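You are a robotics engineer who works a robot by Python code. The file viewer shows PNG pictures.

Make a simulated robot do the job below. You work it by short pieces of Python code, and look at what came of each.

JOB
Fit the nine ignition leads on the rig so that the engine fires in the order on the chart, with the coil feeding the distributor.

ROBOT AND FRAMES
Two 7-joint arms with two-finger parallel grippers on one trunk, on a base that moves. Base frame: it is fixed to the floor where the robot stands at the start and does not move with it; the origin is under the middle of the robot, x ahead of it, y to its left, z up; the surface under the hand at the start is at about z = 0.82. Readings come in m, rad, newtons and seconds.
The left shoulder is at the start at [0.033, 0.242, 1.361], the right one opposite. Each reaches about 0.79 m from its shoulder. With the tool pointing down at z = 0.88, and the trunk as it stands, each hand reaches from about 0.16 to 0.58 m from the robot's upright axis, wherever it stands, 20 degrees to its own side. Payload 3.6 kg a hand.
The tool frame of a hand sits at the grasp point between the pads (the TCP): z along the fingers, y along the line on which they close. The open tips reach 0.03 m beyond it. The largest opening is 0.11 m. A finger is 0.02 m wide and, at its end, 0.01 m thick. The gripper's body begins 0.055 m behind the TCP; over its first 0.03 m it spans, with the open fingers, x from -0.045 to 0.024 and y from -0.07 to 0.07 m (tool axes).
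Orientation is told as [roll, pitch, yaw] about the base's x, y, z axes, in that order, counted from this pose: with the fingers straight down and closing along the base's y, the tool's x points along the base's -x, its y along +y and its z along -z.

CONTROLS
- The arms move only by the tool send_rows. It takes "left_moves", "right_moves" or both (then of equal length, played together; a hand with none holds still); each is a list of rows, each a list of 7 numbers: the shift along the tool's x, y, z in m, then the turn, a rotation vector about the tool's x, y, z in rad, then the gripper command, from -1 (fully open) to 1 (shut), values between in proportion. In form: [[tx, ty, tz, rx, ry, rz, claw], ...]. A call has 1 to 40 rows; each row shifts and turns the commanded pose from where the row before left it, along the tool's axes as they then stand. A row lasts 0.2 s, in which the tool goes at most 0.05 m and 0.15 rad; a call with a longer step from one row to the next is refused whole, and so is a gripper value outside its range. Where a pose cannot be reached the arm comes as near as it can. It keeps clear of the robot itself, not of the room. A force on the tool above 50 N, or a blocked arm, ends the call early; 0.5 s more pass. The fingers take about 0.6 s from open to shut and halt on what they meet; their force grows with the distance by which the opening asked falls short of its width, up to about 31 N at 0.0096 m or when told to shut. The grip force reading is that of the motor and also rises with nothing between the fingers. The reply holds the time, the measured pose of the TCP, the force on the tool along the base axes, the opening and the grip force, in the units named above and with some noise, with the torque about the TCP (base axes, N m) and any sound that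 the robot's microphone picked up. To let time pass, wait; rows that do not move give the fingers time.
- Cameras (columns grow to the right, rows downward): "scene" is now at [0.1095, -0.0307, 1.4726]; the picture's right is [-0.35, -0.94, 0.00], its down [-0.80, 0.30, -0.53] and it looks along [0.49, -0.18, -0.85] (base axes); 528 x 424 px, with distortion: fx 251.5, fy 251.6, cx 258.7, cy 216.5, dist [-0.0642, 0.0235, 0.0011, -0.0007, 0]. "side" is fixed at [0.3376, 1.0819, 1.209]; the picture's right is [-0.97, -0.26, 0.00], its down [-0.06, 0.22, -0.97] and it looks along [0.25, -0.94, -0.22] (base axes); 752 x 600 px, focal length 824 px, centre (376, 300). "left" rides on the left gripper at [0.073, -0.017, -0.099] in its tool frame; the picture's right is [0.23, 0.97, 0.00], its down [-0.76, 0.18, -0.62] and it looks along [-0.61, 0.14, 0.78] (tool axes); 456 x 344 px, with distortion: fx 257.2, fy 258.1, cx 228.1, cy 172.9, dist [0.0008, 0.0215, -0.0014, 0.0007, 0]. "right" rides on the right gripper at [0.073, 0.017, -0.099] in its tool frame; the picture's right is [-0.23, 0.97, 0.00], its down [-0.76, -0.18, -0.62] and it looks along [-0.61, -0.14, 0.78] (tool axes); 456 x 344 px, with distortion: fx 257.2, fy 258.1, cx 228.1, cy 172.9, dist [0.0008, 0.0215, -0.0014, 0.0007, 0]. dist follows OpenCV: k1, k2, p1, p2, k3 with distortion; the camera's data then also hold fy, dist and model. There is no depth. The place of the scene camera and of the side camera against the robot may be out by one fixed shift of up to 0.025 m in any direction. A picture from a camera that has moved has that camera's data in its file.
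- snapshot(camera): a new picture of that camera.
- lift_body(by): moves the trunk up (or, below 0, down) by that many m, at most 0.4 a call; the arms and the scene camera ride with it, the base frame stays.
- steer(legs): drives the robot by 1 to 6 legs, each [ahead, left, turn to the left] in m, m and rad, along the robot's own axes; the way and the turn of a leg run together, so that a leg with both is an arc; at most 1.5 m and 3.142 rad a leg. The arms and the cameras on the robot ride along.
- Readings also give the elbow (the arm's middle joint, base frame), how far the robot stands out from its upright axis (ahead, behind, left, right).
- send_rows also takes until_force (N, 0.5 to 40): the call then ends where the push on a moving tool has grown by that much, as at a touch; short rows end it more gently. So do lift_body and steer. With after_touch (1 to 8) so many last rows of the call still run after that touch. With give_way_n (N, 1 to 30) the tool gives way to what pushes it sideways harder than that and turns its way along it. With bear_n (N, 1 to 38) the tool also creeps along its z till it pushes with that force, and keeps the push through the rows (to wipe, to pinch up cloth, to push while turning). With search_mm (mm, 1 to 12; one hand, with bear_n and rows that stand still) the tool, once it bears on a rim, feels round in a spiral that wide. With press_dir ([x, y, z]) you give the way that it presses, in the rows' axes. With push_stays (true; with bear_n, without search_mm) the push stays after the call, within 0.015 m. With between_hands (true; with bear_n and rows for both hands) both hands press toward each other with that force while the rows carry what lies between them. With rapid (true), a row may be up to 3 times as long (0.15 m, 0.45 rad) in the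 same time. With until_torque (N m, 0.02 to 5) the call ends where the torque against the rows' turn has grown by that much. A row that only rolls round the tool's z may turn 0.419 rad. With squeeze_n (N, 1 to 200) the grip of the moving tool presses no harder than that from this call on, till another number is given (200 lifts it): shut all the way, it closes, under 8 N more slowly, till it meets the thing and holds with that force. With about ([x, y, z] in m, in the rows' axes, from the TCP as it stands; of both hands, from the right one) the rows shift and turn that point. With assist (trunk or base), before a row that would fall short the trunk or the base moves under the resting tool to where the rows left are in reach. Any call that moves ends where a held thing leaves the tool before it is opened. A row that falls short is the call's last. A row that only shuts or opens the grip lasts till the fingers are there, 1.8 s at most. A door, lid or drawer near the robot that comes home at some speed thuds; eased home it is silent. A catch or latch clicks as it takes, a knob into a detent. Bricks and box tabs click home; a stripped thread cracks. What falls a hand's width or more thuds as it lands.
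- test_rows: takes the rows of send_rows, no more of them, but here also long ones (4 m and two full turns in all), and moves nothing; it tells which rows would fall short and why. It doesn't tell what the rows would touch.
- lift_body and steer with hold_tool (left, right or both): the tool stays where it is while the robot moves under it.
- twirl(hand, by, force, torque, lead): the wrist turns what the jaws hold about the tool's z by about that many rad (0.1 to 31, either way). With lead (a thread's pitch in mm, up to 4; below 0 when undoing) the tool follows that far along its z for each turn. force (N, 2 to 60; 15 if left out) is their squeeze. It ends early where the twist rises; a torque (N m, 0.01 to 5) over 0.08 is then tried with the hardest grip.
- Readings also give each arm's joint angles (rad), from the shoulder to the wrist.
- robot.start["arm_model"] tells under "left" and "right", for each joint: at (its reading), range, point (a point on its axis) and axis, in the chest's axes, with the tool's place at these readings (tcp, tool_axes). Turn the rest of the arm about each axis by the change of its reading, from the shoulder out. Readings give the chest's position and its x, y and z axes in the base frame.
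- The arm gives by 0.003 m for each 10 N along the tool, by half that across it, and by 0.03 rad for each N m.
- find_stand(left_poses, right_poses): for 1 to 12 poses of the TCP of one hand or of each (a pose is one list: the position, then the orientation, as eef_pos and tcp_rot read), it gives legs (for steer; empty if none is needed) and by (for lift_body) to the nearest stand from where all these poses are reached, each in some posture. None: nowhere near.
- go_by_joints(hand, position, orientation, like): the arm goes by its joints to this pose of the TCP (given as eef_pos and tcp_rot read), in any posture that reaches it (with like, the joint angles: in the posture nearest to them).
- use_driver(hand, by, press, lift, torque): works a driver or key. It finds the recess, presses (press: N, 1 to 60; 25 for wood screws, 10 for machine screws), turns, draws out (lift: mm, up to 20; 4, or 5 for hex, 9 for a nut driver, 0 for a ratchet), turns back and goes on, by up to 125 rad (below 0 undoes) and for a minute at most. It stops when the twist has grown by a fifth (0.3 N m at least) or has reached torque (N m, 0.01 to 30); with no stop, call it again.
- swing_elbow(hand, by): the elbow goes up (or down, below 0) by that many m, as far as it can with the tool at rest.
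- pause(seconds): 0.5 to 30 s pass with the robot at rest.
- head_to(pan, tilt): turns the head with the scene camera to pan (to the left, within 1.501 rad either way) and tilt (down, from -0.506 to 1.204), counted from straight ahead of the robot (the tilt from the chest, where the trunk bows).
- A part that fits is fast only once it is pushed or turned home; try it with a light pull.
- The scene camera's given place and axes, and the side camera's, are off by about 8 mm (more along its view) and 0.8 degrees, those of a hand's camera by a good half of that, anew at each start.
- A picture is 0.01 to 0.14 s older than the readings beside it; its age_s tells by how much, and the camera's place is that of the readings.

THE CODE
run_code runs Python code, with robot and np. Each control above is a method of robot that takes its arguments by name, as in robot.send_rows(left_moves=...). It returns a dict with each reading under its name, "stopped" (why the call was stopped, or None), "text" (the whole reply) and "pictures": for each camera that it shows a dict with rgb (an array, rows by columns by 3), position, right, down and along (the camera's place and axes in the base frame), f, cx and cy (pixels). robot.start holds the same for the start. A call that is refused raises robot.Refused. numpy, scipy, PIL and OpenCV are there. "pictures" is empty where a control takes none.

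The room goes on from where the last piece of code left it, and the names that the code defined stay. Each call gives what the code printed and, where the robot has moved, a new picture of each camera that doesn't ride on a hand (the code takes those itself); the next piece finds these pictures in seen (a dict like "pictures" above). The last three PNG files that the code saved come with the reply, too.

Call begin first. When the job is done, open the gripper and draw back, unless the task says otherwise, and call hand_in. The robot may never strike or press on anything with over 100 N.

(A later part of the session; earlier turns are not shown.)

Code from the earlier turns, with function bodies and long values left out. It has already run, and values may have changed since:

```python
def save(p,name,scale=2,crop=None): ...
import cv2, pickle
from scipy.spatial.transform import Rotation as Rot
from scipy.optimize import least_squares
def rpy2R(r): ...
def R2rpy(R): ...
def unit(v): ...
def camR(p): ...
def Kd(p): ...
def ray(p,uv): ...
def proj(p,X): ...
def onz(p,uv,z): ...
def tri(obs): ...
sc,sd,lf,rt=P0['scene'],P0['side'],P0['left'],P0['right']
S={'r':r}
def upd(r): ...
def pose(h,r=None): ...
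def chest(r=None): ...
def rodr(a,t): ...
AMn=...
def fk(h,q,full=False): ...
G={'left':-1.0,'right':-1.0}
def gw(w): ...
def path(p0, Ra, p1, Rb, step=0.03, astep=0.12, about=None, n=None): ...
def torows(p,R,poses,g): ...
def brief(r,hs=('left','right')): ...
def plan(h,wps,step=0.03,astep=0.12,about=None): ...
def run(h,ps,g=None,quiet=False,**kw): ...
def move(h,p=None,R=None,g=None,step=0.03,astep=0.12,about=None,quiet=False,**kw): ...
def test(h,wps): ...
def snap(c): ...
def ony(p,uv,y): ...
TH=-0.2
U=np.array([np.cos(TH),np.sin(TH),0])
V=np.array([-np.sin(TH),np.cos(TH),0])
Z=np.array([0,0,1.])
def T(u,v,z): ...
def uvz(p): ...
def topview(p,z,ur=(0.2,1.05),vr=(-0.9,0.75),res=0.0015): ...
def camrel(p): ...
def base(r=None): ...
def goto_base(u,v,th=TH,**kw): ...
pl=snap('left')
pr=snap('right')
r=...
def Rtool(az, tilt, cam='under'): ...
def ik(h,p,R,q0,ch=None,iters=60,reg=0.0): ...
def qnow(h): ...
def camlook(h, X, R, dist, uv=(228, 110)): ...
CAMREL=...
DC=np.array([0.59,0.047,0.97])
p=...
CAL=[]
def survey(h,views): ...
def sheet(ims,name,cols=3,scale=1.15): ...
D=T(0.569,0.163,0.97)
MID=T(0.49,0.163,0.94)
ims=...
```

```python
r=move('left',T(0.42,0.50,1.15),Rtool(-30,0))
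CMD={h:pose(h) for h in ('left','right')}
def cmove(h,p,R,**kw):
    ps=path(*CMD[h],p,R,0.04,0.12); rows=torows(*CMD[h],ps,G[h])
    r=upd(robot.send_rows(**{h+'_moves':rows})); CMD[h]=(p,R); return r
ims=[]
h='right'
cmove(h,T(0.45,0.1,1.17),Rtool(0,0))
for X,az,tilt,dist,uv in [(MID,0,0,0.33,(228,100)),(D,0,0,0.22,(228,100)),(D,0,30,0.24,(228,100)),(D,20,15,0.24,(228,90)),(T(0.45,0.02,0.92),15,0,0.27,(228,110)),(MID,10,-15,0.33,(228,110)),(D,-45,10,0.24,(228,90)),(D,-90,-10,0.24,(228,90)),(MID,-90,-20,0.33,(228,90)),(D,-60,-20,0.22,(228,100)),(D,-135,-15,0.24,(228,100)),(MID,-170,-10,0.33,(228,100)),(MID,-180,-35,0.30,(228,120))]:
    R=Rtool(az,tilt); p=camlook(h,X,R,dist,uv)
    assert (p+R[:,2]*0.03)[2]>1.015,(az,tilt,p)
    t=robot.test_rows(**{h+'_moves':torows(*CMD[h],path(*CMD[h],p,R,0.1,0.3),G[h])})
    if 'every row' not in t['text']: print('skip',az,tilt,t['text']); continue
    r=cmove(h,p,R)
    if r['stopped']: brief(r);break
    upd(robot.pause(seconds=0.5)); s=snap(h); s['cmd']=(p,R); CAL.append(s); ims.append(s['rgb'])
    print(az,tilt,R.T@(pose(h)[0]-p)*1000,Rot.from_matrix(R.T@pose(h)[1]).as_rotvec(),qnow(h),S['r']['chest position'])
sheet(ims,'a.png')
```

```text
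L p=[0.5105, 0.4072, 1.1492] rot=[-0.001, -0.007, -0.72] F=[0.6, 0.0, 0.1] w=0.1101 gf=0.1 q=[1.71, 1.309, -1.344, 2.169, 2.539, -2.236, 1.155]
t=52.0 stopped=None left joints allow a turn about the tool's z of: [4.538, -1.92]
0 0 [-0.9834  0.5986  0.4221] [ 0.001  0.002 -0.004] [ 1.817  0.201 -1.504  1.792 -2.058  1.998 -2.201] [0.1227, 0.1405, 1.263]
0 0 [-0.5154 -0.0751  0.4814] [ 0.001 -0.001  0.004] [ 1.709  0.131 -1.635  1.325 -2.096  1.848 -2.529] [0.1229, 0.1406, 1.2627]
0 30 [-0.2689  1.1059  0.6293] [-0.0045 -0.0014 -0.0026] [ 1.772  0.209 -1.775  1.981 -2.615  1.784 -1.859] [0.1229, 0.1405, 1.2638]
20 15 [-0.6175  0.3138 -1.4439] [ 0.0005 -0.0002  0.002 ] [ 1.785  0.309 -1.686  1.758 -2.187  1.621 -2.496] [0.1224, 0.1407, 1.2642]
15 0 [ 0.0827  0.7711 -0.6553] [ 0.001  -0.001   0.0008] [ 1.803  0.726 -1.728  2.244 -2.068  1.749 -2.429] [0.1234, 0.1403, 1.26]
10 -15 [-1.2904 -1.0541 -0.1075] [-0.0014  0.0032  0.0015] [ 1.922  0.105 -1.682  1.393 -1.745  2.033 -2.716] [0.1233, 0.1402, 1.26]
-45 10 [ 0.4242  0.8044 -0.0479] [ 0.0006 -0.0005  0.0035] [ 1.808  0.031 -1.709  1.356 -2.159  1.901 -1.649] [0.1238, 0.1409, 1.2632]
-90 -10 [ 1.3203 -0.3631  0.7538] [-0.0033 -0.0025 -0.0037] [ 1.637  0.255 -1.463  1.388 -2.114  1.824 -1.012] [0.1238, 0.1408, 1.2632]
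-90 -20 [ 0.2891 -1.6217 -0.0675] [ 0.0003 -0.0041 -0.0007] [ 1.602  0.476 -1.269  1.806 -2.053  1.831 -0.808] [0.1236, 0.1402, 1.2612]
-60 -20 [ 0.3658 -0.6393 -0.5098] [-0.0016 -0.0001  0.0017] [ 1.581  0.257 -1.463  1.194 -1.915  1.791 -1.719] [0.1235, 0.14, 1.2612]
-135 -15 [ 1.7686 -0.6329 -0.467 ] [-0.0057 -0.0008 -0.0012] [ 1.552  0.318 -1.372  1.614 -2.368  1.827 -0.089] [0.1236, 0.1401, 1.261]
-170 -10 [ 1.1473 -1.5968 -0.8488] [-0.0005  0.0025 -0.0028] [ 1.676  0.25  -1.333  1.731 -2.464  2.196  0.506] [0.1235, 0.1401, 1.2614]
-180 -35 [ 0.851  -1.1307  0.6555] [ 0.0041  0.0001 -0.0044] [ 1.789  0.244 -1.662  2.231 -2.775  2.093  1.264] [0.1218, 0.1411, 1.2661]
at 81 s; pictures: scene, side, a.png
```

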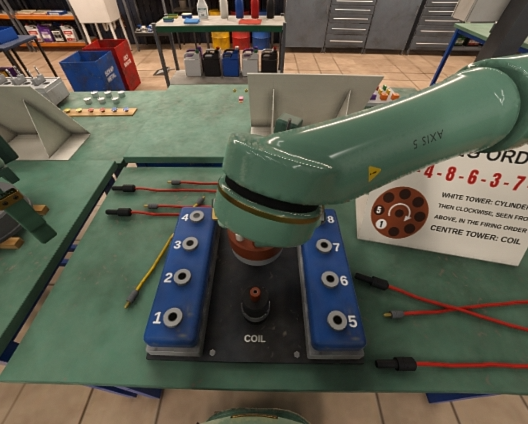

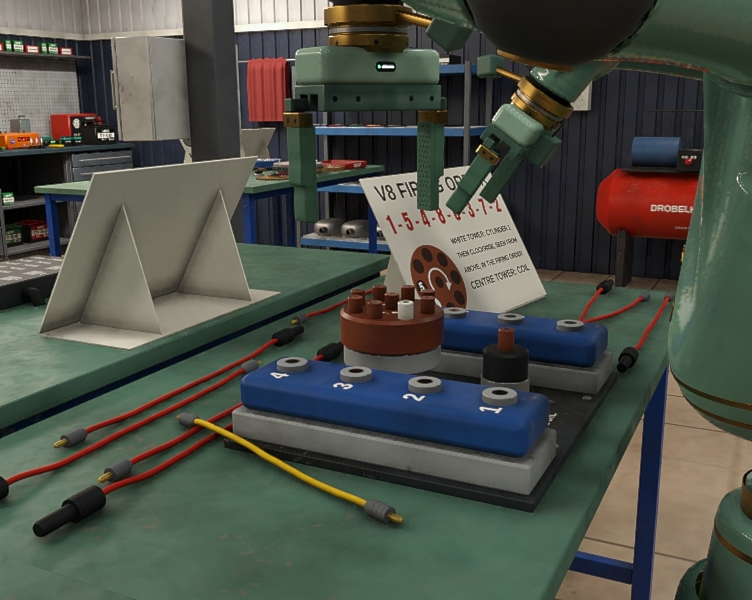

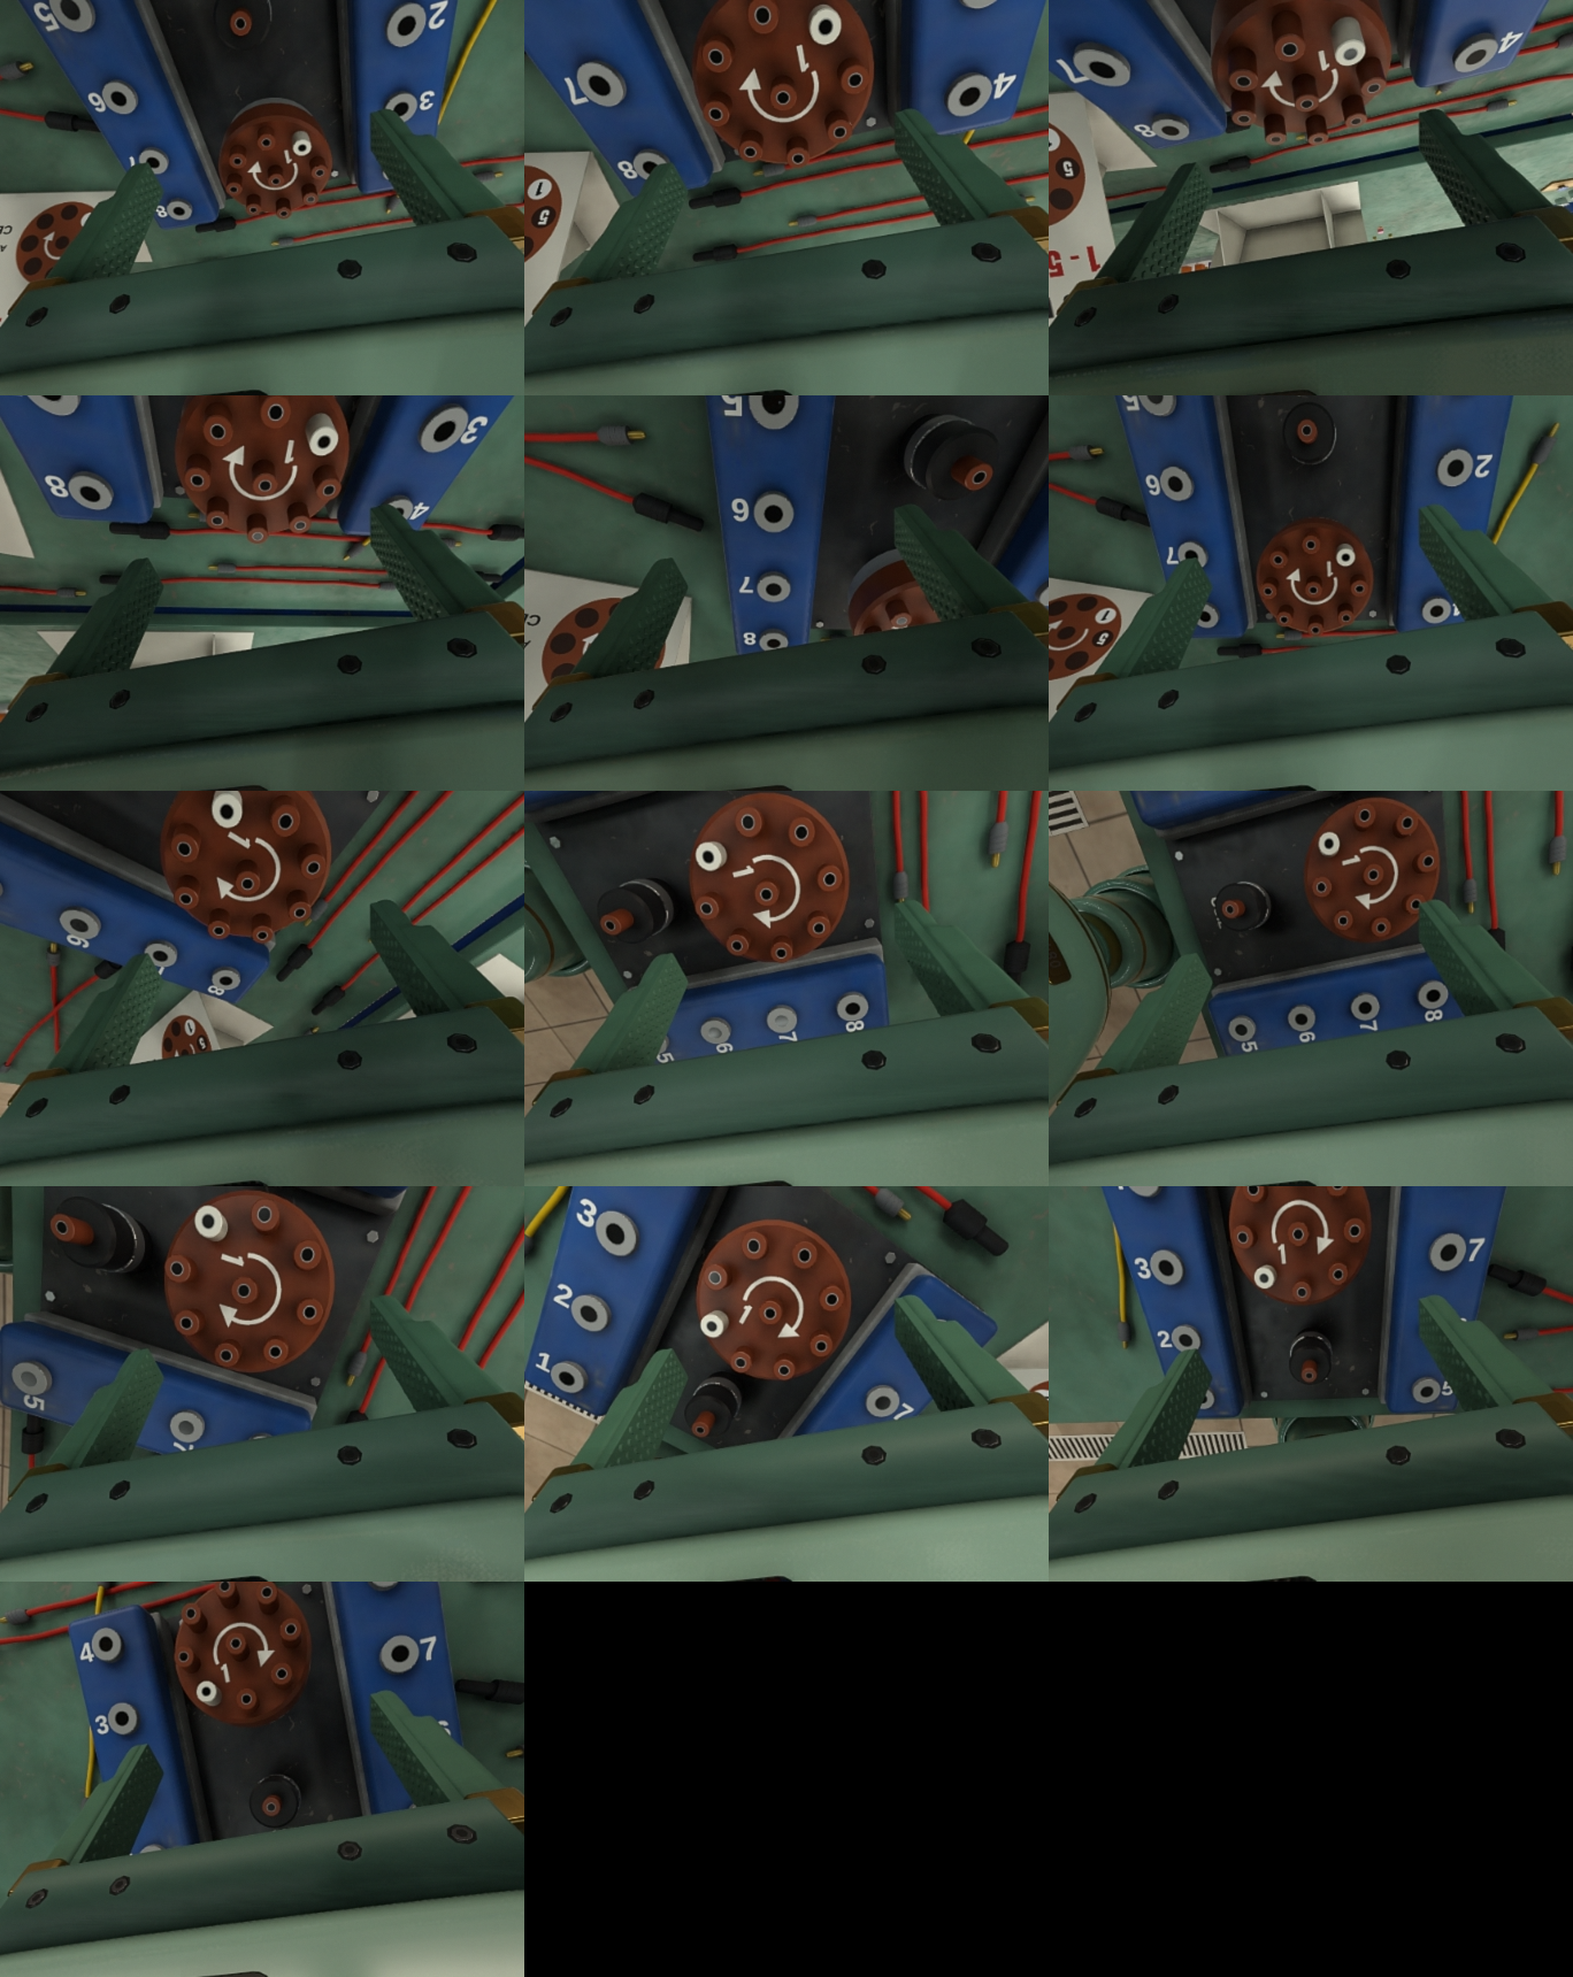

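```python
ORDER=[1,5,4,8,6,3,7,2]
def projv(p,X):
    Xc=(X-p['position'])@camR(p); K,d=Kd(p)
    x=Xc[...,0]/Xc[...,2];y=Xc[...,1]/Xc[...,2];r2=x*x+y*y;k=1+d[0]*r2+d[1]*r2*r2
    xd=x*k+2*d[2]*x*y+d[3]*(r2+2*x*x);yd=y*k+d[2]*(r2+2*y*y)+2*d[3]*x*y
    return np.stack([K[0,0]*xd+K[0,2],K[1,1]*yd+K[1,2]],-1)
def patch(p,C,half,res,e1=None,e2=None):
    # rows along -e1 (default U), cols along -e2 (default V)
    e1=U if e1 is None else e1; e2=V if e2 is None else e2
    n=int(round(half/res)); a=-np.arange(-n,n+1)*res
    X=C+a[:,None,None]*e1+a[None,:,None]*e2; m=projv(p,X).astype('f4')
    return cv2.remap(p['rgb'],m[...,0],m[...,1],cv2.INTER_CUBIC),X
FE={}
for i,c in enumerate(ORDER):
    a=np.radians(134-45*i); FE[f't{c}']=T(0.569+0.05*np.cos(a),0.163+0.05*np.sin(a),0.968)
FE['tc']=T(0.569,0.163,0.968); FE['coil']=T(0.412,0.163,0.943)
for i in range(4):
    FE[f'w{i+1}']=T(0.371+0.087*i,0.32,0.916); FE[f'w{i+5}']=T(0.371+0.087*i,0.008,0.916)
ims=[]
for k in [1,7,12,17,19,20]:
    ims.append(patch(CAL[k],FE['tc'],0.075,0.0003)[0])
sheet(ims,'a.png',3,1)
ims=[]
for k,f in [(1,'w3'),(1,'w8'),(10,'w1'),(10,'w3'),(15,'w6'),(20,'w5')]:
    ims.append(patch(CAL[k],FE[f],0.03,0.00015)[0])
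sheet(ims,'b.png',3,1)
```

```text
at 81 s; pictures: a.png, b.png
```

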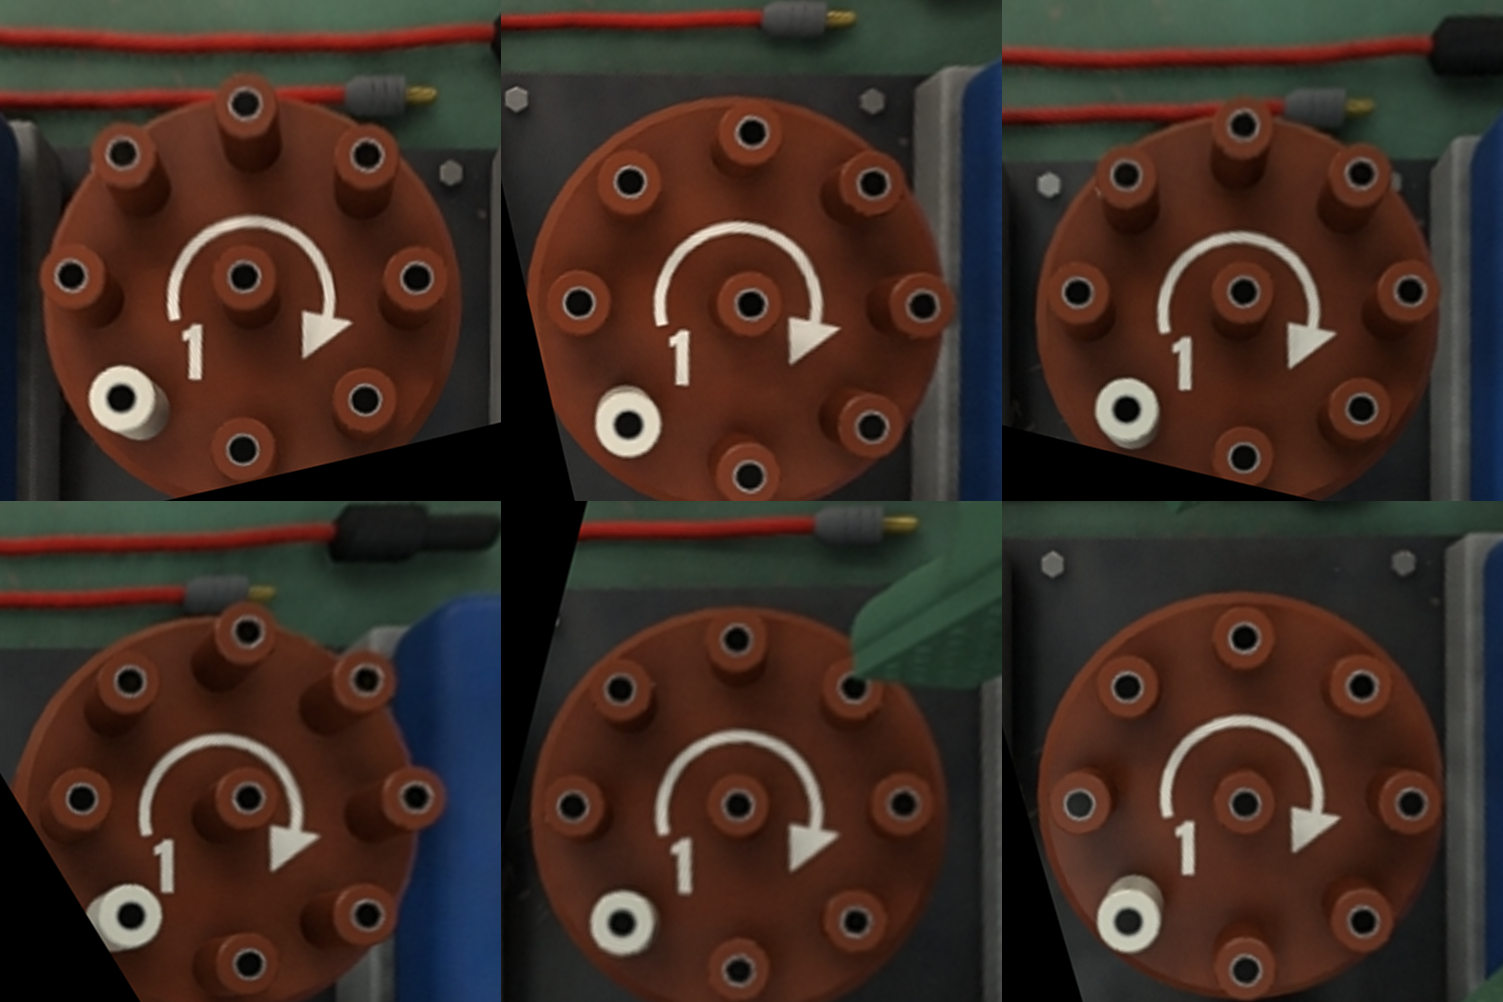

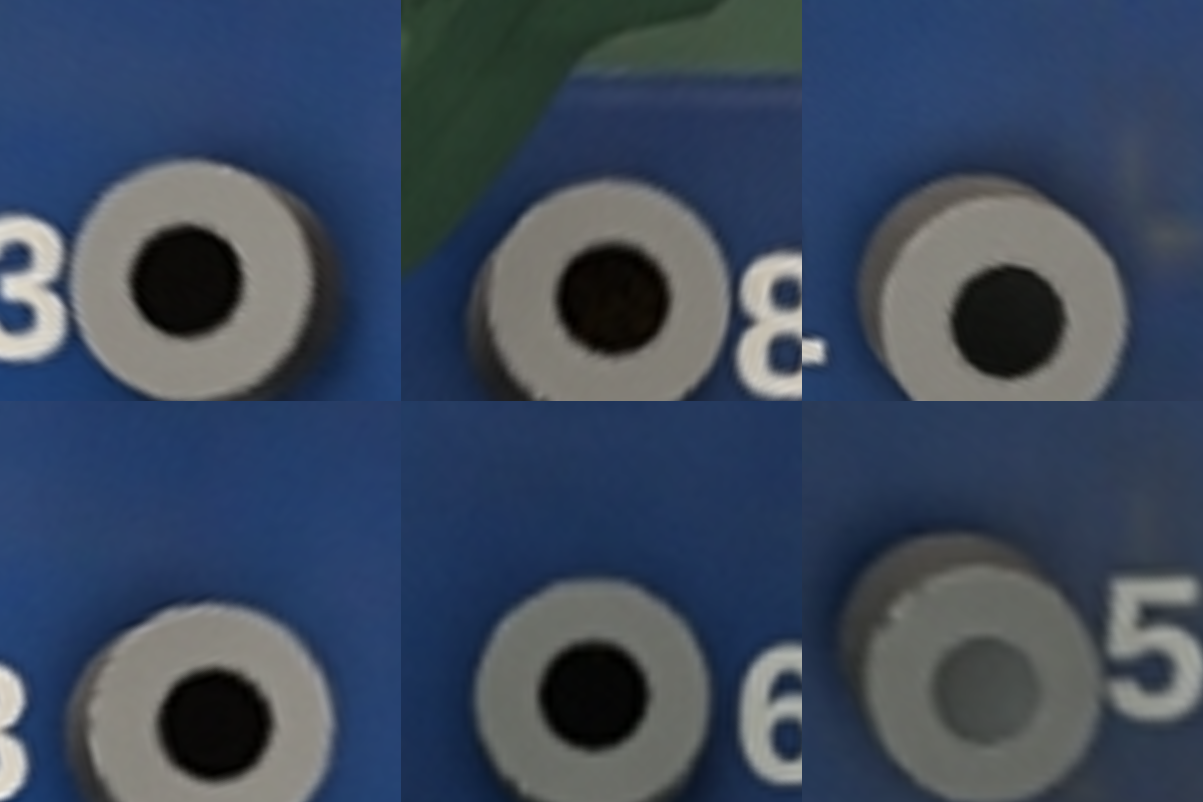

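```python
for k in FE: FE[k]=FE[k]-0.014*U
def templ(kind,res):
    rad={'t':0.008,'tw':0.008,'w':0.014}[kind]; n=int(rad/res); a=np.arange(-n,n+1)*res; rr=np.hypot(*np.meshgrid(a,a))
    if kind=='t': t=np.where(rr<0.0038,10,np.where(rr<0.0048,130,55))
    if kind=='tw': t=np.where(rr<0.0038,10,np.where(rr<0.0048,130,190))
    if kind=='w': t=np.where(rr<0.0083,10,130)
    return cv2.GaussianBlur(t.astype('f4'),(0,0),0.0005/res),(rr<=rad).astype('f4'),n
def detect(p,name,C=None,search=0.012,res=0.00025):
    C=FE[name] if C is None else C
    kind='w' if name[0]=='w' else ('tw' if name=='t1' else 't')
    t,m,n=templ(kind,res); im,X=patch(p,C,search+n*res,res)
    g=im[...,1].astype('f4')
    sc=cv2.matchTemplate(g,t,cv2.TM_CCOEFF_NORMED,mask=m); sc=np.nan_to_num(sc,nan=-1,posinf=-1,neginf=-1); sc[sc>1.001]=-1
    i,j=np.unravel_index(np.argmax(sc),sc.shape)
    if i in(0,sc.shape[0]-1) or j in (0,sc.shape[1]-1): return None
    di=0.5*(sc[i-1,j]-sc[i+1,j])/(sc[i-1,j]-2*sc[i,j]+sc[i+1,j]); dj=0.5*(sc[i,j-1]-sc[i,j+1])/(sc[i,j-1]-2*sc[i,j]+sc[i,j+1])
    P=X[i+n,j+n]-U*di*res-V*dj*res; uv=projv(p,P); H,W=p['rgb'].shape[:2]
    if not(10<uv[0]<W-10 and 10<uv[1]<H-10): return None
    if (P-p['position'])@p['along']<0.03: return None
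    return uv,float(sc[i,j])
CORR={'left':np.zeros(6),'right':np.zeros(6)}
def corrected(p,c):
    q=dict(p); R=camR(p); q['position']=p['position']+R@c[:3]; R=R@Rot.from_rotvec(c[3:6]).as_matrix()
    q['right'],q['down'],q['along']=R.T; return q
names=list(FE)
def gather(search,thr,per=None):
    OBS=[]
    for k,p in enumerate(CAL):
        q=corrected(p,CORR[p['cam']])
        if per is not None: q=corrected(q,per[k])
        for nme in names:
            d=detect(q,nme,search=search)
            if d and d[1]>thr: OBS.append((k,nme,d[0],d[1]))
    return OBS
def ba(OBS):
    nv=len(CAL); byv=[[o for o in OBS if o[0]==k] for k in range(nv)]
    def unpack(x): return {'left':x[:6],'right':x[6:12]},x[12:12+3*len(names)].reshape(-1,3),x[12+3*len(names):].reshape(nv,6)
    def res(x):
        C,F,per=unpack(x); out=[]
        for k,p in enumerate(CAL):
            if not byv[k]: continue
            q=corrected(corrected(p,C[p['cam']]),per[k])
            out.append(((projv(q,F[[names.index(o[1]) for o in byv[k]]])-np.array([o[2] for o in byv[k]]))/0.15).ravel())
        out.append((per/np.array([.0006]*3+[.0015]*3)).ravel()); out.append(x[:12]/0.02)
        return np.concatenate(out)
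    x0=np.r_[CORR['left'],CORR['right'],np.concatenate([FE[n] for n in names]),np.zeros(6*nv)]
    s=least_squares(res,x0,loss='soft_l1',f_scale=2.0,x_scale=0.001,max_nfev=40); C,F,per=unpack(s.x)
    e=res(s.x)[:2*len(OBS)].reshape(-1,2)*0.15
    return C,F,per,e,s
OBS=gather(0.012,0.7); print(len(OBS))
C,F,per,e,s=ba(OBS); CORR.update(C); FE.update({n:F[i] for i,n in enumerate(names)}); print(C,np.median(np.abs(e)))
OBS=gather(0.003,0.75,per); print(len(OBS))
C,F,per,e,s=ba(OBS); CORR.update(C); FE.update({n:F[i] for i,n in enumerate(names)}); print(C,np.median(np.abs(e)),np.abs(e).max())
print('per-view std',per.std(0))
cov=np.linalg.inv(s.jac.T@s.jac); print('sig',np.sqrt(np.diag(cov))[:18])
for n in names: print(n,uvz(FE[n]),sum(o[1]==n for o in OBS))
```

```text
297
{'left': array([ 0.0028, -0.0033,  0.004 ,  0.0039,  0.0047, -0.0042]), 'right': array([ 0.0022,  0.0013, -0.0028,  0.0045,  0.0031,  0.0068])} 0.0343760489935363
297
{'left': array([ 0.0028, -0.0034,  0.0041,  0.0037,  0.0048, -0.0045]), 'right': array([ 0.0022,  0.0014, -0.0027,  0.0048,  0.0032,  0.0066])} 0.03226800139172781 0.24009721088515334
per-view std [0.0005 0.0005 0.0005 0.0007 0.0007 0.0007]
sig [0.0003 0.0005 0.0007 0.0007 0.0011 0.001  0.0002 0.0004 0.0007 0.0007 0.0008 0.0012 0.0002 0.0002 0.0006 0.0002 0.0002 0.0006]
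t1 [0.5213 0.2028 0.9697] 23
t5 [0.5566 0.2174 0.9696] 22
t4 [0.5919 0.2028 0.9695] 21
t8 [0.6066 0.1674 0.9695] 19
t6 [0.5919 0.1321 0.9697] 20
t3 [0.5565 0.1175 0.9697] 23
t7 [0.5212 0.1322 0.9698] 22
t2 [0.5066 0.1675 0.9697] 23
tc [0.5566 0.1675 0.9697] 23
coil [0.4017 0.1675 0.9399] 15
w1 [0.3597 0.3224 0.9151] 4
w5 [0.3592 0.0129 0.9151] 7
w2 [0.4442 0.3225 0.9148] 8
w6 [0.4441 0.0127 0.915 ] 12
w3 [0.5291 0.3225 0.9147] 10
w7 [0.529  0.0127 0.9149] 19
w4 [0.614  0.3224 0.9146] 9
w8 [0.6139 0.0125 0.9148] 17
at 81 s; pictures: none, as the robot has not moved
```

```python
for i,c in enumerate(ORDER):
    a=np.radians(135-45*i); FE[f't{c}']=T(0.5566+0.05*np.cos(a),0.1675+0.05*np.sin(a),0.9698)
FE['tc']=T(0.5566,0.1675,0.9698); FE['coil']=T(0.4016,0.1675,0.9398)
for i in range(4):
    FE[f'w{i+1}']=T(0.3591+0.085*i,0.3225,0.9148); FE[f'w{i+5}']=T(0.3591+0.085*i,0.0125,0.9148)
CAMT={}
for h in ('left','right'):
    ts=[];rs=[]
    for p in CAL:
        if p['cam']==h:
            q=corrected(p,CORR[h]); t,R=p['tcp']; ts.append(R.T@(q['position']-t)); rs.append(R.T@camR(q))
    CAMT[h]=(np.mean(ts,0),Rot.from_matrix(np.array(rs)).mean().as_matrix()); print(h,CAMT[h][0],np.std(ts,0))
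    CAMREL[h]=(CAMT[h][0],Rot.from_matrix(CAMT[h][1]).as_rotvec())
def pnp(p,obs,sp=0.01,sr=0.02,spx=0.2):
    X=np.array([FE[n] for n,uv in obs]);Y=np.array([uv for n,uv in obs])
    f=lambda c: np.r_[((projv(corrected(p,c),X)-Y)/spx).ravel(),c[:3]/sp,c[3:]/sr]
    s=least_squares(f,np.zeros(6),loss='soft_l1',f_scale=2,x_scale=0.001); return s.x,f(s.x)[:-6].reshape(-1,2)*spx
man=[('w1',(499.5,392)),('w2',(424.7,381)),('w3',(356,370.6)),('w4',(292,361)),('w5',(570,322.5)),('w6',(510.5,316.5)),('w7',(454.5,310.5)),('coil',(506.3,329)),('t1',(405.5,302)),('tc',(392,294))]
c,e=pnp(sd,[(n,np.array(uv)-0.5) for n,uv in man],0.015,0.015,0.5); print(c,e.round(1).tolist())
q=corrected(sd,c); obs=[]
for n in names:
    d=detect(q,n,search=0.005)
    if d and d[1]>0.6: obs.append((n,d[0]))
    print(n,d)
c,e=pnp(sd,obs,0.015,0.015); print(c,e.round(2).tolist()); CORR['side']=c
r=cmove('right',T(0.42,-0.2,1.17),Rtool(-170,-10))
scp=snap('scene'); obs=[]
for n in names:
    d=detect(scp,n,search=0.02) if n[0]=='w' or n in('t1',) else None
    if d and d[1]>0.7: obs.append((n,d[0]))
c,e=pnp(scp,obs,0.015,0.015); q=corrected(scp,c); obs=[]
for n in names:
    d=detect(q,n,search=0.004)
    if d and d[1]>0.7: obs.append((n,d[0]))
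c,e=pnp(scp,obs,0.015,0.015); print(len(obs),c,e.round(2).tolist()); CORR['scene']=c
CALc=[corrected(corrected(p,CORR[p['cam']]),per[k]) for k,p in enumerate(CAL)]
a=patch(CALc[20],T(0.76,0.05,0.83),0.1,0.0002)[0]
topview(CALc[21],0.83,(0.68,0.86),(-0.08,0.2),0.0002).save('a.png')
topview(CALc[15],0.828,(0.36,0.56),(-0.25,-0.03),0.0002).save('b.png')
```

```text
left [ 0.0742 -0.0139 -0.094 ] [0.0007 0.0007 0.0009]
right [ 0.0734  0.0196 -0.1016] [0.0008 0.001  0.0006]
[ 0.013  -0.0016  0.0111 -0.0063  0.0014  0.0095] [[-0.0, -0.0], [0.0, -0.1], [-0.1, 0.1], [0.2, 0.2], [0.1, 0.3], [-0.1, -0.0], [-0.2, -0.0], [0.0, -0.0], [0.1, 0.0], [0.0, -0.3]]
t1 (array([405.3642, 301.5882]), 0.7468485832214355)
t5 (array([375.1958, 301.2455]), 0.24391108751296997)
t4 (array([354.8516, 296.0202]), 0.4739643335342407)
t8 (array([357.8444, 289.7521]), 0.3343203067779541)
t6 (array([376.0627, 286.0218]), 0.313580721616745)
t3 (array([407.5378, 285.4766]), 0.2609305679798126)
t7 (array([427.2671, 290.0904]), 0.4416198134422302)
t2 (array([426.8484, 296.9804]), 0.6178979873657227)
tc (array([391.6903, 293.1404]), 0.5607861876487732)
coil (array([506.2579, 328.6274]), 0.6245241165161133)
w1 (array([499.3588, 391.9839]), 0.97281414270401)
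w5 (array([569.7299, 322.1282]), 0.9551182985305786)
w2 (array([424.5903, 380.7378]), 0.9684145450592041)
w6 (array([510.0225, 315.6833]), 0.9454611539840698)
w3 (array([355.6312, 370.3487]), 0.9651784300804138)
w7 (array([453.8876, 309.7022]), 0.9361464977264404)
w4 (array([291.8847, 360.7601]), 0.962081253528595)
w8 None
[ 0.0115 -0.0043  0.0119 -0.009   0.0026  0.009 ] [[-0.09, -0.05], [0.34, -0.27], [-0.19, -0.05], [0.02, -0.01], [0.01, 0.07], [-0.02, 0.02], [-0.03, 0.08], [0.01, 0.06], [-0.0, 0.01], [0.02, 0.09]]
14 [ 0.0063  0.0133 -0.0093 -0.0034 -0.0107 -0.0116] [[-0.0, -0.06], [0.0, -0.07], [0.12, 0.09], [0.04, 0.03], [0.03, 0.08], [-0.02, 0.09], [-0.04, -0.0], [-0.06, -0.1], [-0.06, 0.06], [-0.03, -0.09], [-0.02, -0.04], [0.0, -0.03], [-0.0, 0.06], [0.05, -0.0]]
at 84 s; pictures: scene, side, a.png, b.png
```

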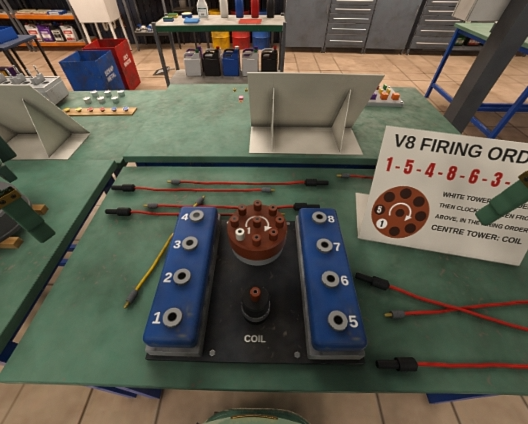

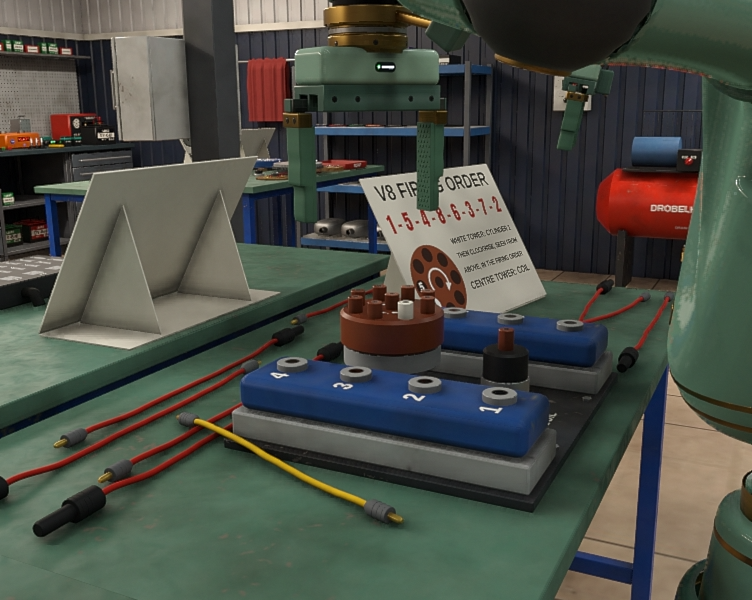

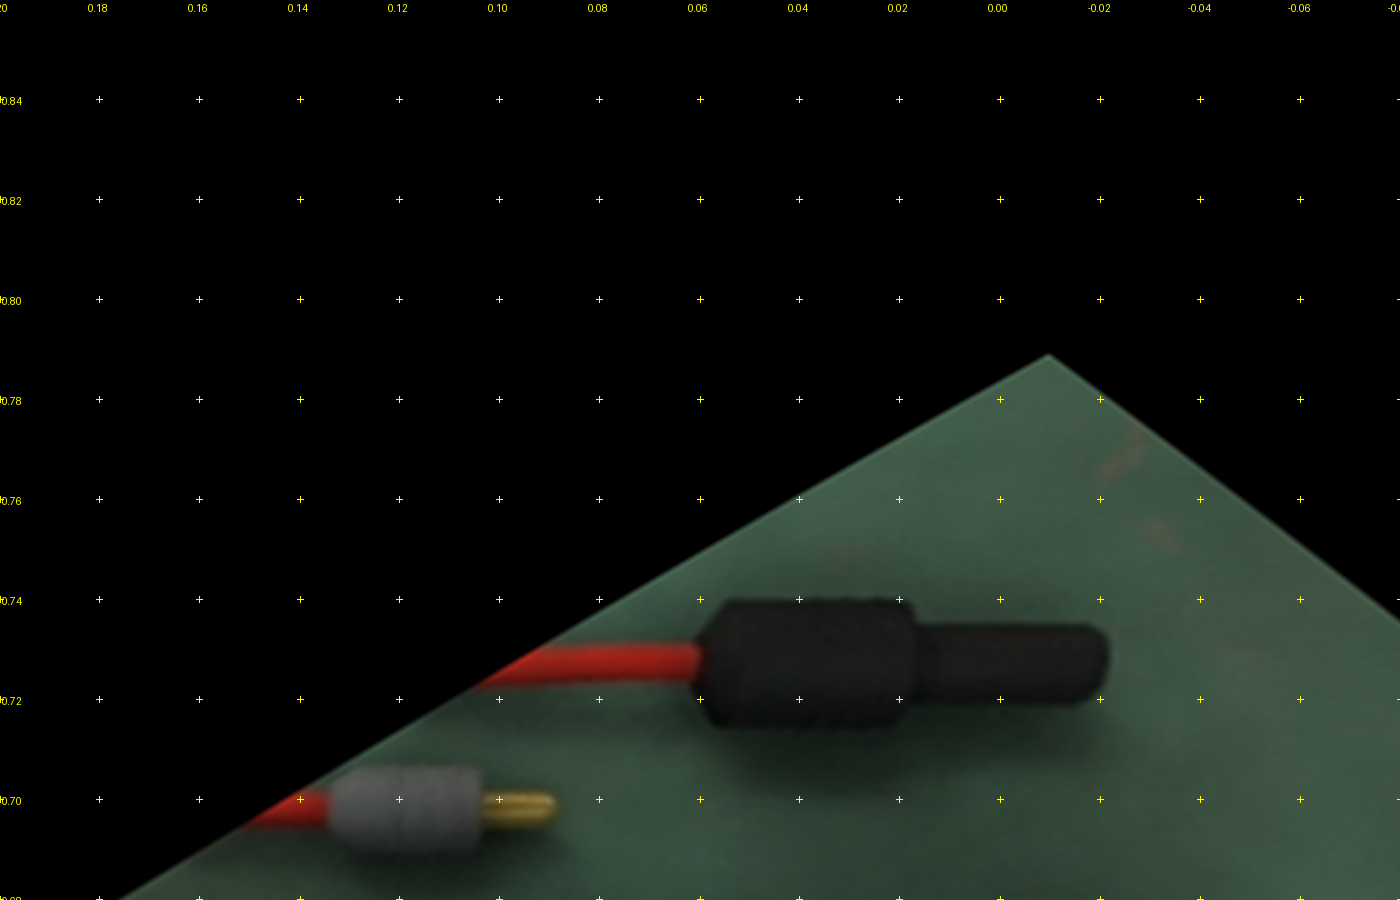

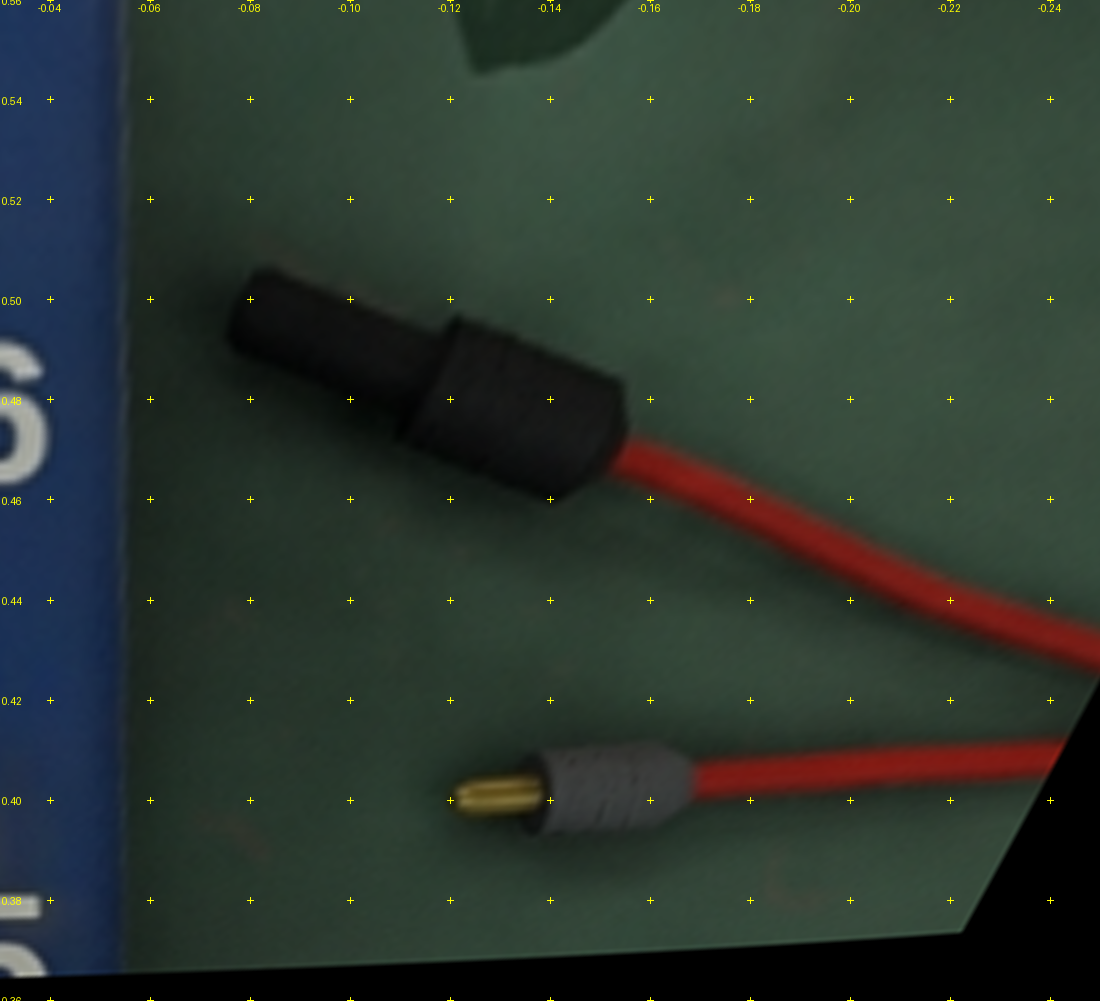

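```python
from scipy.ndimage import map_coordinates, gaussian_filter1d
PROF={'pin':[np.array([(0,1.3),(1,2.5),(2.8,3.3),(16,3.3)])/1000,np.array([(16,8),(40,8),(46,4.5)])/1000],
      'boot':[np.array([(0,6),(2,7.6),(40,7.6)])/1000,np.array([(40,12),(74,12),(80,6)])/1000]}
LEN={'pin':0.046,'boot':0.080}
def basis(d):
    a=np.cross(d,[0.31,0.53,0.79]); 
    if np.linalg.norm(a)<0.2: a=np.cross(d,[1,0,0])
    a=unit(a); return a,np.cross(d,a)
PH=np.linspace(0,2*np.pi,48,endpoint=False)
def hulls(p,kind,tip,d):
    a,b=basis(d); out=[]
    for pr in PROF[kind]:
        L=np.array([[-s*1.0,r*np.cos(f),r*np.sin(f)] for s,r in pr for f in PH]); X=tip+L@np.array([d,a,b])
        uv=projv(p,X); idx=cv2.convexHull(uv.astype('f4'),returnPoints=False)[:,0]; out.append((uv[idx],X[idx]))
    return out
def fingerpolys(p,tcp,w):
    t,R=tcp; out=[]
    for sg in (1,-1):
        L=np.array([[x,sg*(w/2+y),z] for x in(-0.0105,0.0105) for y,z in((0.0005,0.031),(0.011,0.031),(0.0005,-0.055),(0.018,-0.055),(0.018,0.0))])
        X=t+L@R.T
        if ((X-p['position'])@p['along']).min()<0.005: continue
        out.append((t,R,sg,w))
    return out
def occluded(cam,X,fingers):
    # ray-box test against the fingers
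    occ=np.zeros(len(X),bool)
    for t,R,w in fingers:
        o=(cam-t)@R; Xl=(X-t)@R; dl=Xl-o
        for sg in (1,-1):
            lo=np.array([-0.0107,w/2+0.0008 if sg>0 else -w/2-0.012,-0.06]); hi=np.array([0.0107,w/2+0.012 if sg>0 else -w/2-0.0008,0.0307])
            with np.errstate(divide='ignore',invalid='ignore'):
                t1=(lo-o)/dl;t2=(hi-o)/dl
            tn=np.minimum(t1,t2).max(1);tf=np.maximum(t1,t2).min(1); occ|=(tn<tf)&(tn<1)&(tf>0)
    return occ
def contour(p,kind,tip,d,fingers=(),ds=1.5):
    H=hulls(p,kind,tip,d); front=d@(p['position']-(tip-d*PROF[kind][1][0,0]))>0
    rear=tip-d*LEN[kind]; c0=projv(p,rear); c1=projv(p,rear-d*0.02); rc=0.0045*p['f']/np.linalg.norm(rear-p['position'])
    out=[]
    for k,(uv,X) in enumerate(H):
        u2=np.roll(uv,-1,0);X2=np.roll(X,-1,0); ln=np.linalg.norm(u2-uv,axis=1); cs=np.r_[0,np.cumsum(ln)]
        n=max(12,int(cs[-1]/ds)); ss=(np.arange(n)+0.5)*cs[-1]/n; i=np.clip(np.searchsorted(cs,ss)-1,0,len(ln)-1); f=((ss-cs[i])/np.maximum(ln[i],1e-9))[:,None]
        XX=X[i]*(1-f)+X2[i]*f; P=projv(p,XX); tg=(u2-uv)[i]/np.maximum(ln[i],1e-9)[:,None]; N=np.c_[tg[:,1],-tg[:,0]]
        N*=np.sign(((P-uv.mean(0))*N).sum(1))[:,None]
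        oth=H[1-k][0].astype('f4'); ins=np.array([cv2.pointPolygonTest(oth,(float(a),float(b)),True) for a,b in P])
        keep=np.ones(n,bool)
        if kind=='boot' or (k==0 and not front) or (k==1 and front): keep&=ins<-0.7
        keep&=~occluded(p['position'],XX,fingers)
        Hh,W=p['rgb'].shape[:2]; keep&=(P[:,0]>2)&(P[:,0]<W-3)&(P[:,1]>2)&(P[:,1]<Hh-3)
        out.append((XX[keep],P[keep],N[keep],np.full(keep.sum(),k)))
    return [np.concatenate(z) for z in zip(*out)]
def sig(x): return 1/(1+np.exp(-np.clip(x,-30,30)))
def colscore(c,kind,part):
    R,Gc,B=c[...,0],c[...,1],c[...,2]; m=c.mean(-1)+8
    if kind=='boot': return sig((48-c.max(-1))/6)*sig((0.33-(c.max(-1)-c.min(-1))/m)/0.06)
    if part==0: return sig(((Gc-B)/m-0.2)/0.06)*sig(((R-Gc)/m+0.03)/0.04)*sig((0.55-(R-Gc)/m)/0.07)
    return sig((0.2-(c.max(-1)-c.min(-1))/m)/0.04)*sig((m-22)/4)*sig((150-m)/10)
def edges(p,kind,cont,w):
    X,P,N,K=cont; t=np.arange(-w-3,w+3.01,0.25); Q=P[:,None]+N[:,None]*t[None,:,None]
    if 'f32' not in p: p['f32']=p['rgb'].astype('f4')
    c=cv2.remap(p['f32'],Q[...,0].astype('f4'),Q[...,1].astype('f4'),cv2.INTER_CUBIC,borderMode=cv2.BORDER_REPLICATE)
    c=gaussian_filter1d(c,1.5,axis=1); g=np.linalg.norm(np.gradient(c,axis=1),axis=2)*4
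    cs=np.where((K==0)[:,None],colscore(c,kind,0),colscore(c,kind,1))
    ins=np.maximum(np.roll(cs,5,1),np.roll(cs,8,1)); outs=np.minimum(np.roll(cs,-5,1),np.roll(cs,-8,1))
    pk=(g>=np.roll(g,1,1))&(g>np.roll(g,-1,1))&(np.abs(t)<=w)
    sc=pk*np.sqrt(np.minimum(g,40))*(0.05+ins)*(1.15-outs)*np.exp(-0.5*(t/(0.8*w))**2)
    j=sc.argmax(1); ii=np.arange(len(j)); j=np.clip(j,1,len(t)-2)
    den=g[ii,j-1]-2*g[ii,j]+g[ii,j+1]; dj=np.where(np.abs(den)>1e-6,0.5*(g[ii,j-1]-g[ii,j+1])/np.where(den==0,1,den),0)
    return P+N*(t[j]+0.25*np.clip(dj,-1,1))[:,None],np.clip(sc[ii,j]/3,0,1)
def fitplug(views,kind,tip,d,prior=None,ws=(8,5,3,2,1.5,1.5),fingers=(),verbose=True):
    tip=np.array(tip,float); d=unit(d); cen=LEN[kind]/2
    for w in ws:
        data=[]
        for p in views:
            cont=contour(p,kind,tip,d,fingers)
            if len(cont[0])<3: continue
            E,wt=edges(p,kind,cont,w); data.append((p,cont[0],cont[2],E,wt))
        a,b=basis(d); c0=tip-d*cen
        def tr(x):
            Rr=Rot.from_rotvec(a*x[3]+b*x[4]).as_matrix(); return Rr,c0+x[:3]
        def res(x):
            Rr,c=tr(x); out=[((projv(p,(X-c0)@Rr.T+c)-E)*N).sum(1)*wt/max(0.4,w/4) for p,X,N,E,wt in data]
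            out.append(x[:3]/0.02); out.append(x[3:]/0.5)
            if prior: out.append(prior(c+Rr@d*cen,Rr@d))
            return np.concatenate(out)
        s=least_squares(res,np.zeros(5),loss='cauchy',x_scale=[.001]*3+[.03]*2,max_nfev=15); Rr,c=tr(s.x); d=unit(Rr@d); tip=c+d*cen
    if verbose:
        print('fit',kind,[f"{p.get('cam')}: n={int((wt>0.3).sum())}/{len(wt)} mad={np.median(np.abs(((projv(p,X)-E)*N).sum(1))[wt>0.3]) if (wt>0.3).any() else -1:.2f}" for p,X,N,E,wt in data])
    return tip,d
def overlay(p,kind,tip,d,size=420,fingers=(),marks=(),margin=1.0):
    c=projv(p,tip-d*LEN[kind]/2); half=max(14,margin*(LEN[kind]*0.5+0.022)*p['f']/np.linalg.norm(tip-p['position'])); sc=size/(2*half)
    M=np.array([[sc,0,size/2-sc*c[0]],[0,sc,size/2-sc*c[1]]]); im=cv2.warpAffine(p['rgb'],M,(size,size),flags=cv2.INTER_CUBIC)
    im=(255*(im/255.)**0.75).astype('u1')
    for q in contour(p,kind,tip,d,fingers,ds=8/sc)[1]:
        x=M@[q[0],q[1],1]; cv2.circle(im,(int(round(x[0])),int(round(x[1]))),1,(0,255,255),-1)
    for X in marks:
        q=projv(p,np.array(X)); x=M@[q[0],q[1],1]; cv2.drawMarker(im,(int(round(x[0])),int(round(x[1]))),(255,0,255),cv2.MARKER_CROSS,9,1)
    return im
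vs=[CALc[k] for k in (21,7,20,19,6)]
tp,dd=fitplug(vs,'pin',T(0.698,0.089,0.828),-V); print(uvz(tp),uvz(dd))
tb,db=fitplug(vs,'boot',T(0.727,-0.021,0.832),-V); print(uvz(tb),uvz(db))
sheet([overlay(p,'pin',tp,dd,380) for p in vs[:4]]+[overlay(p,'boot',tb,db,380) for p in (vs[0],vs[1],vs[2],vs[4])],'a.png',4,1)
```

```text
fit pin ['right: n=61/64 mad=0.18', 'left: n=51/55 mad=0.33', 'right: n=53/55 mad=0.37', 'right: n=52/53 mad=0.31', 'left: n=39/45 mad=0.30']
[0.6979 0.0881 0.8298] [-0.0424 -0.9939  0.1017]
fit boot ['right: n=103/105 mad=0.23', 'left: n=62/75 mad=0.21', 'right: n=20/80 mad=0.30', 'right: n=22/79 mad=0.17', 'left: n=19/57 mad=0.24']
[ 0.7271 -0.0187  0.8304] [ 0.0008 -0.9999 -0.0136]
at 84 s; pictures: a.png
```

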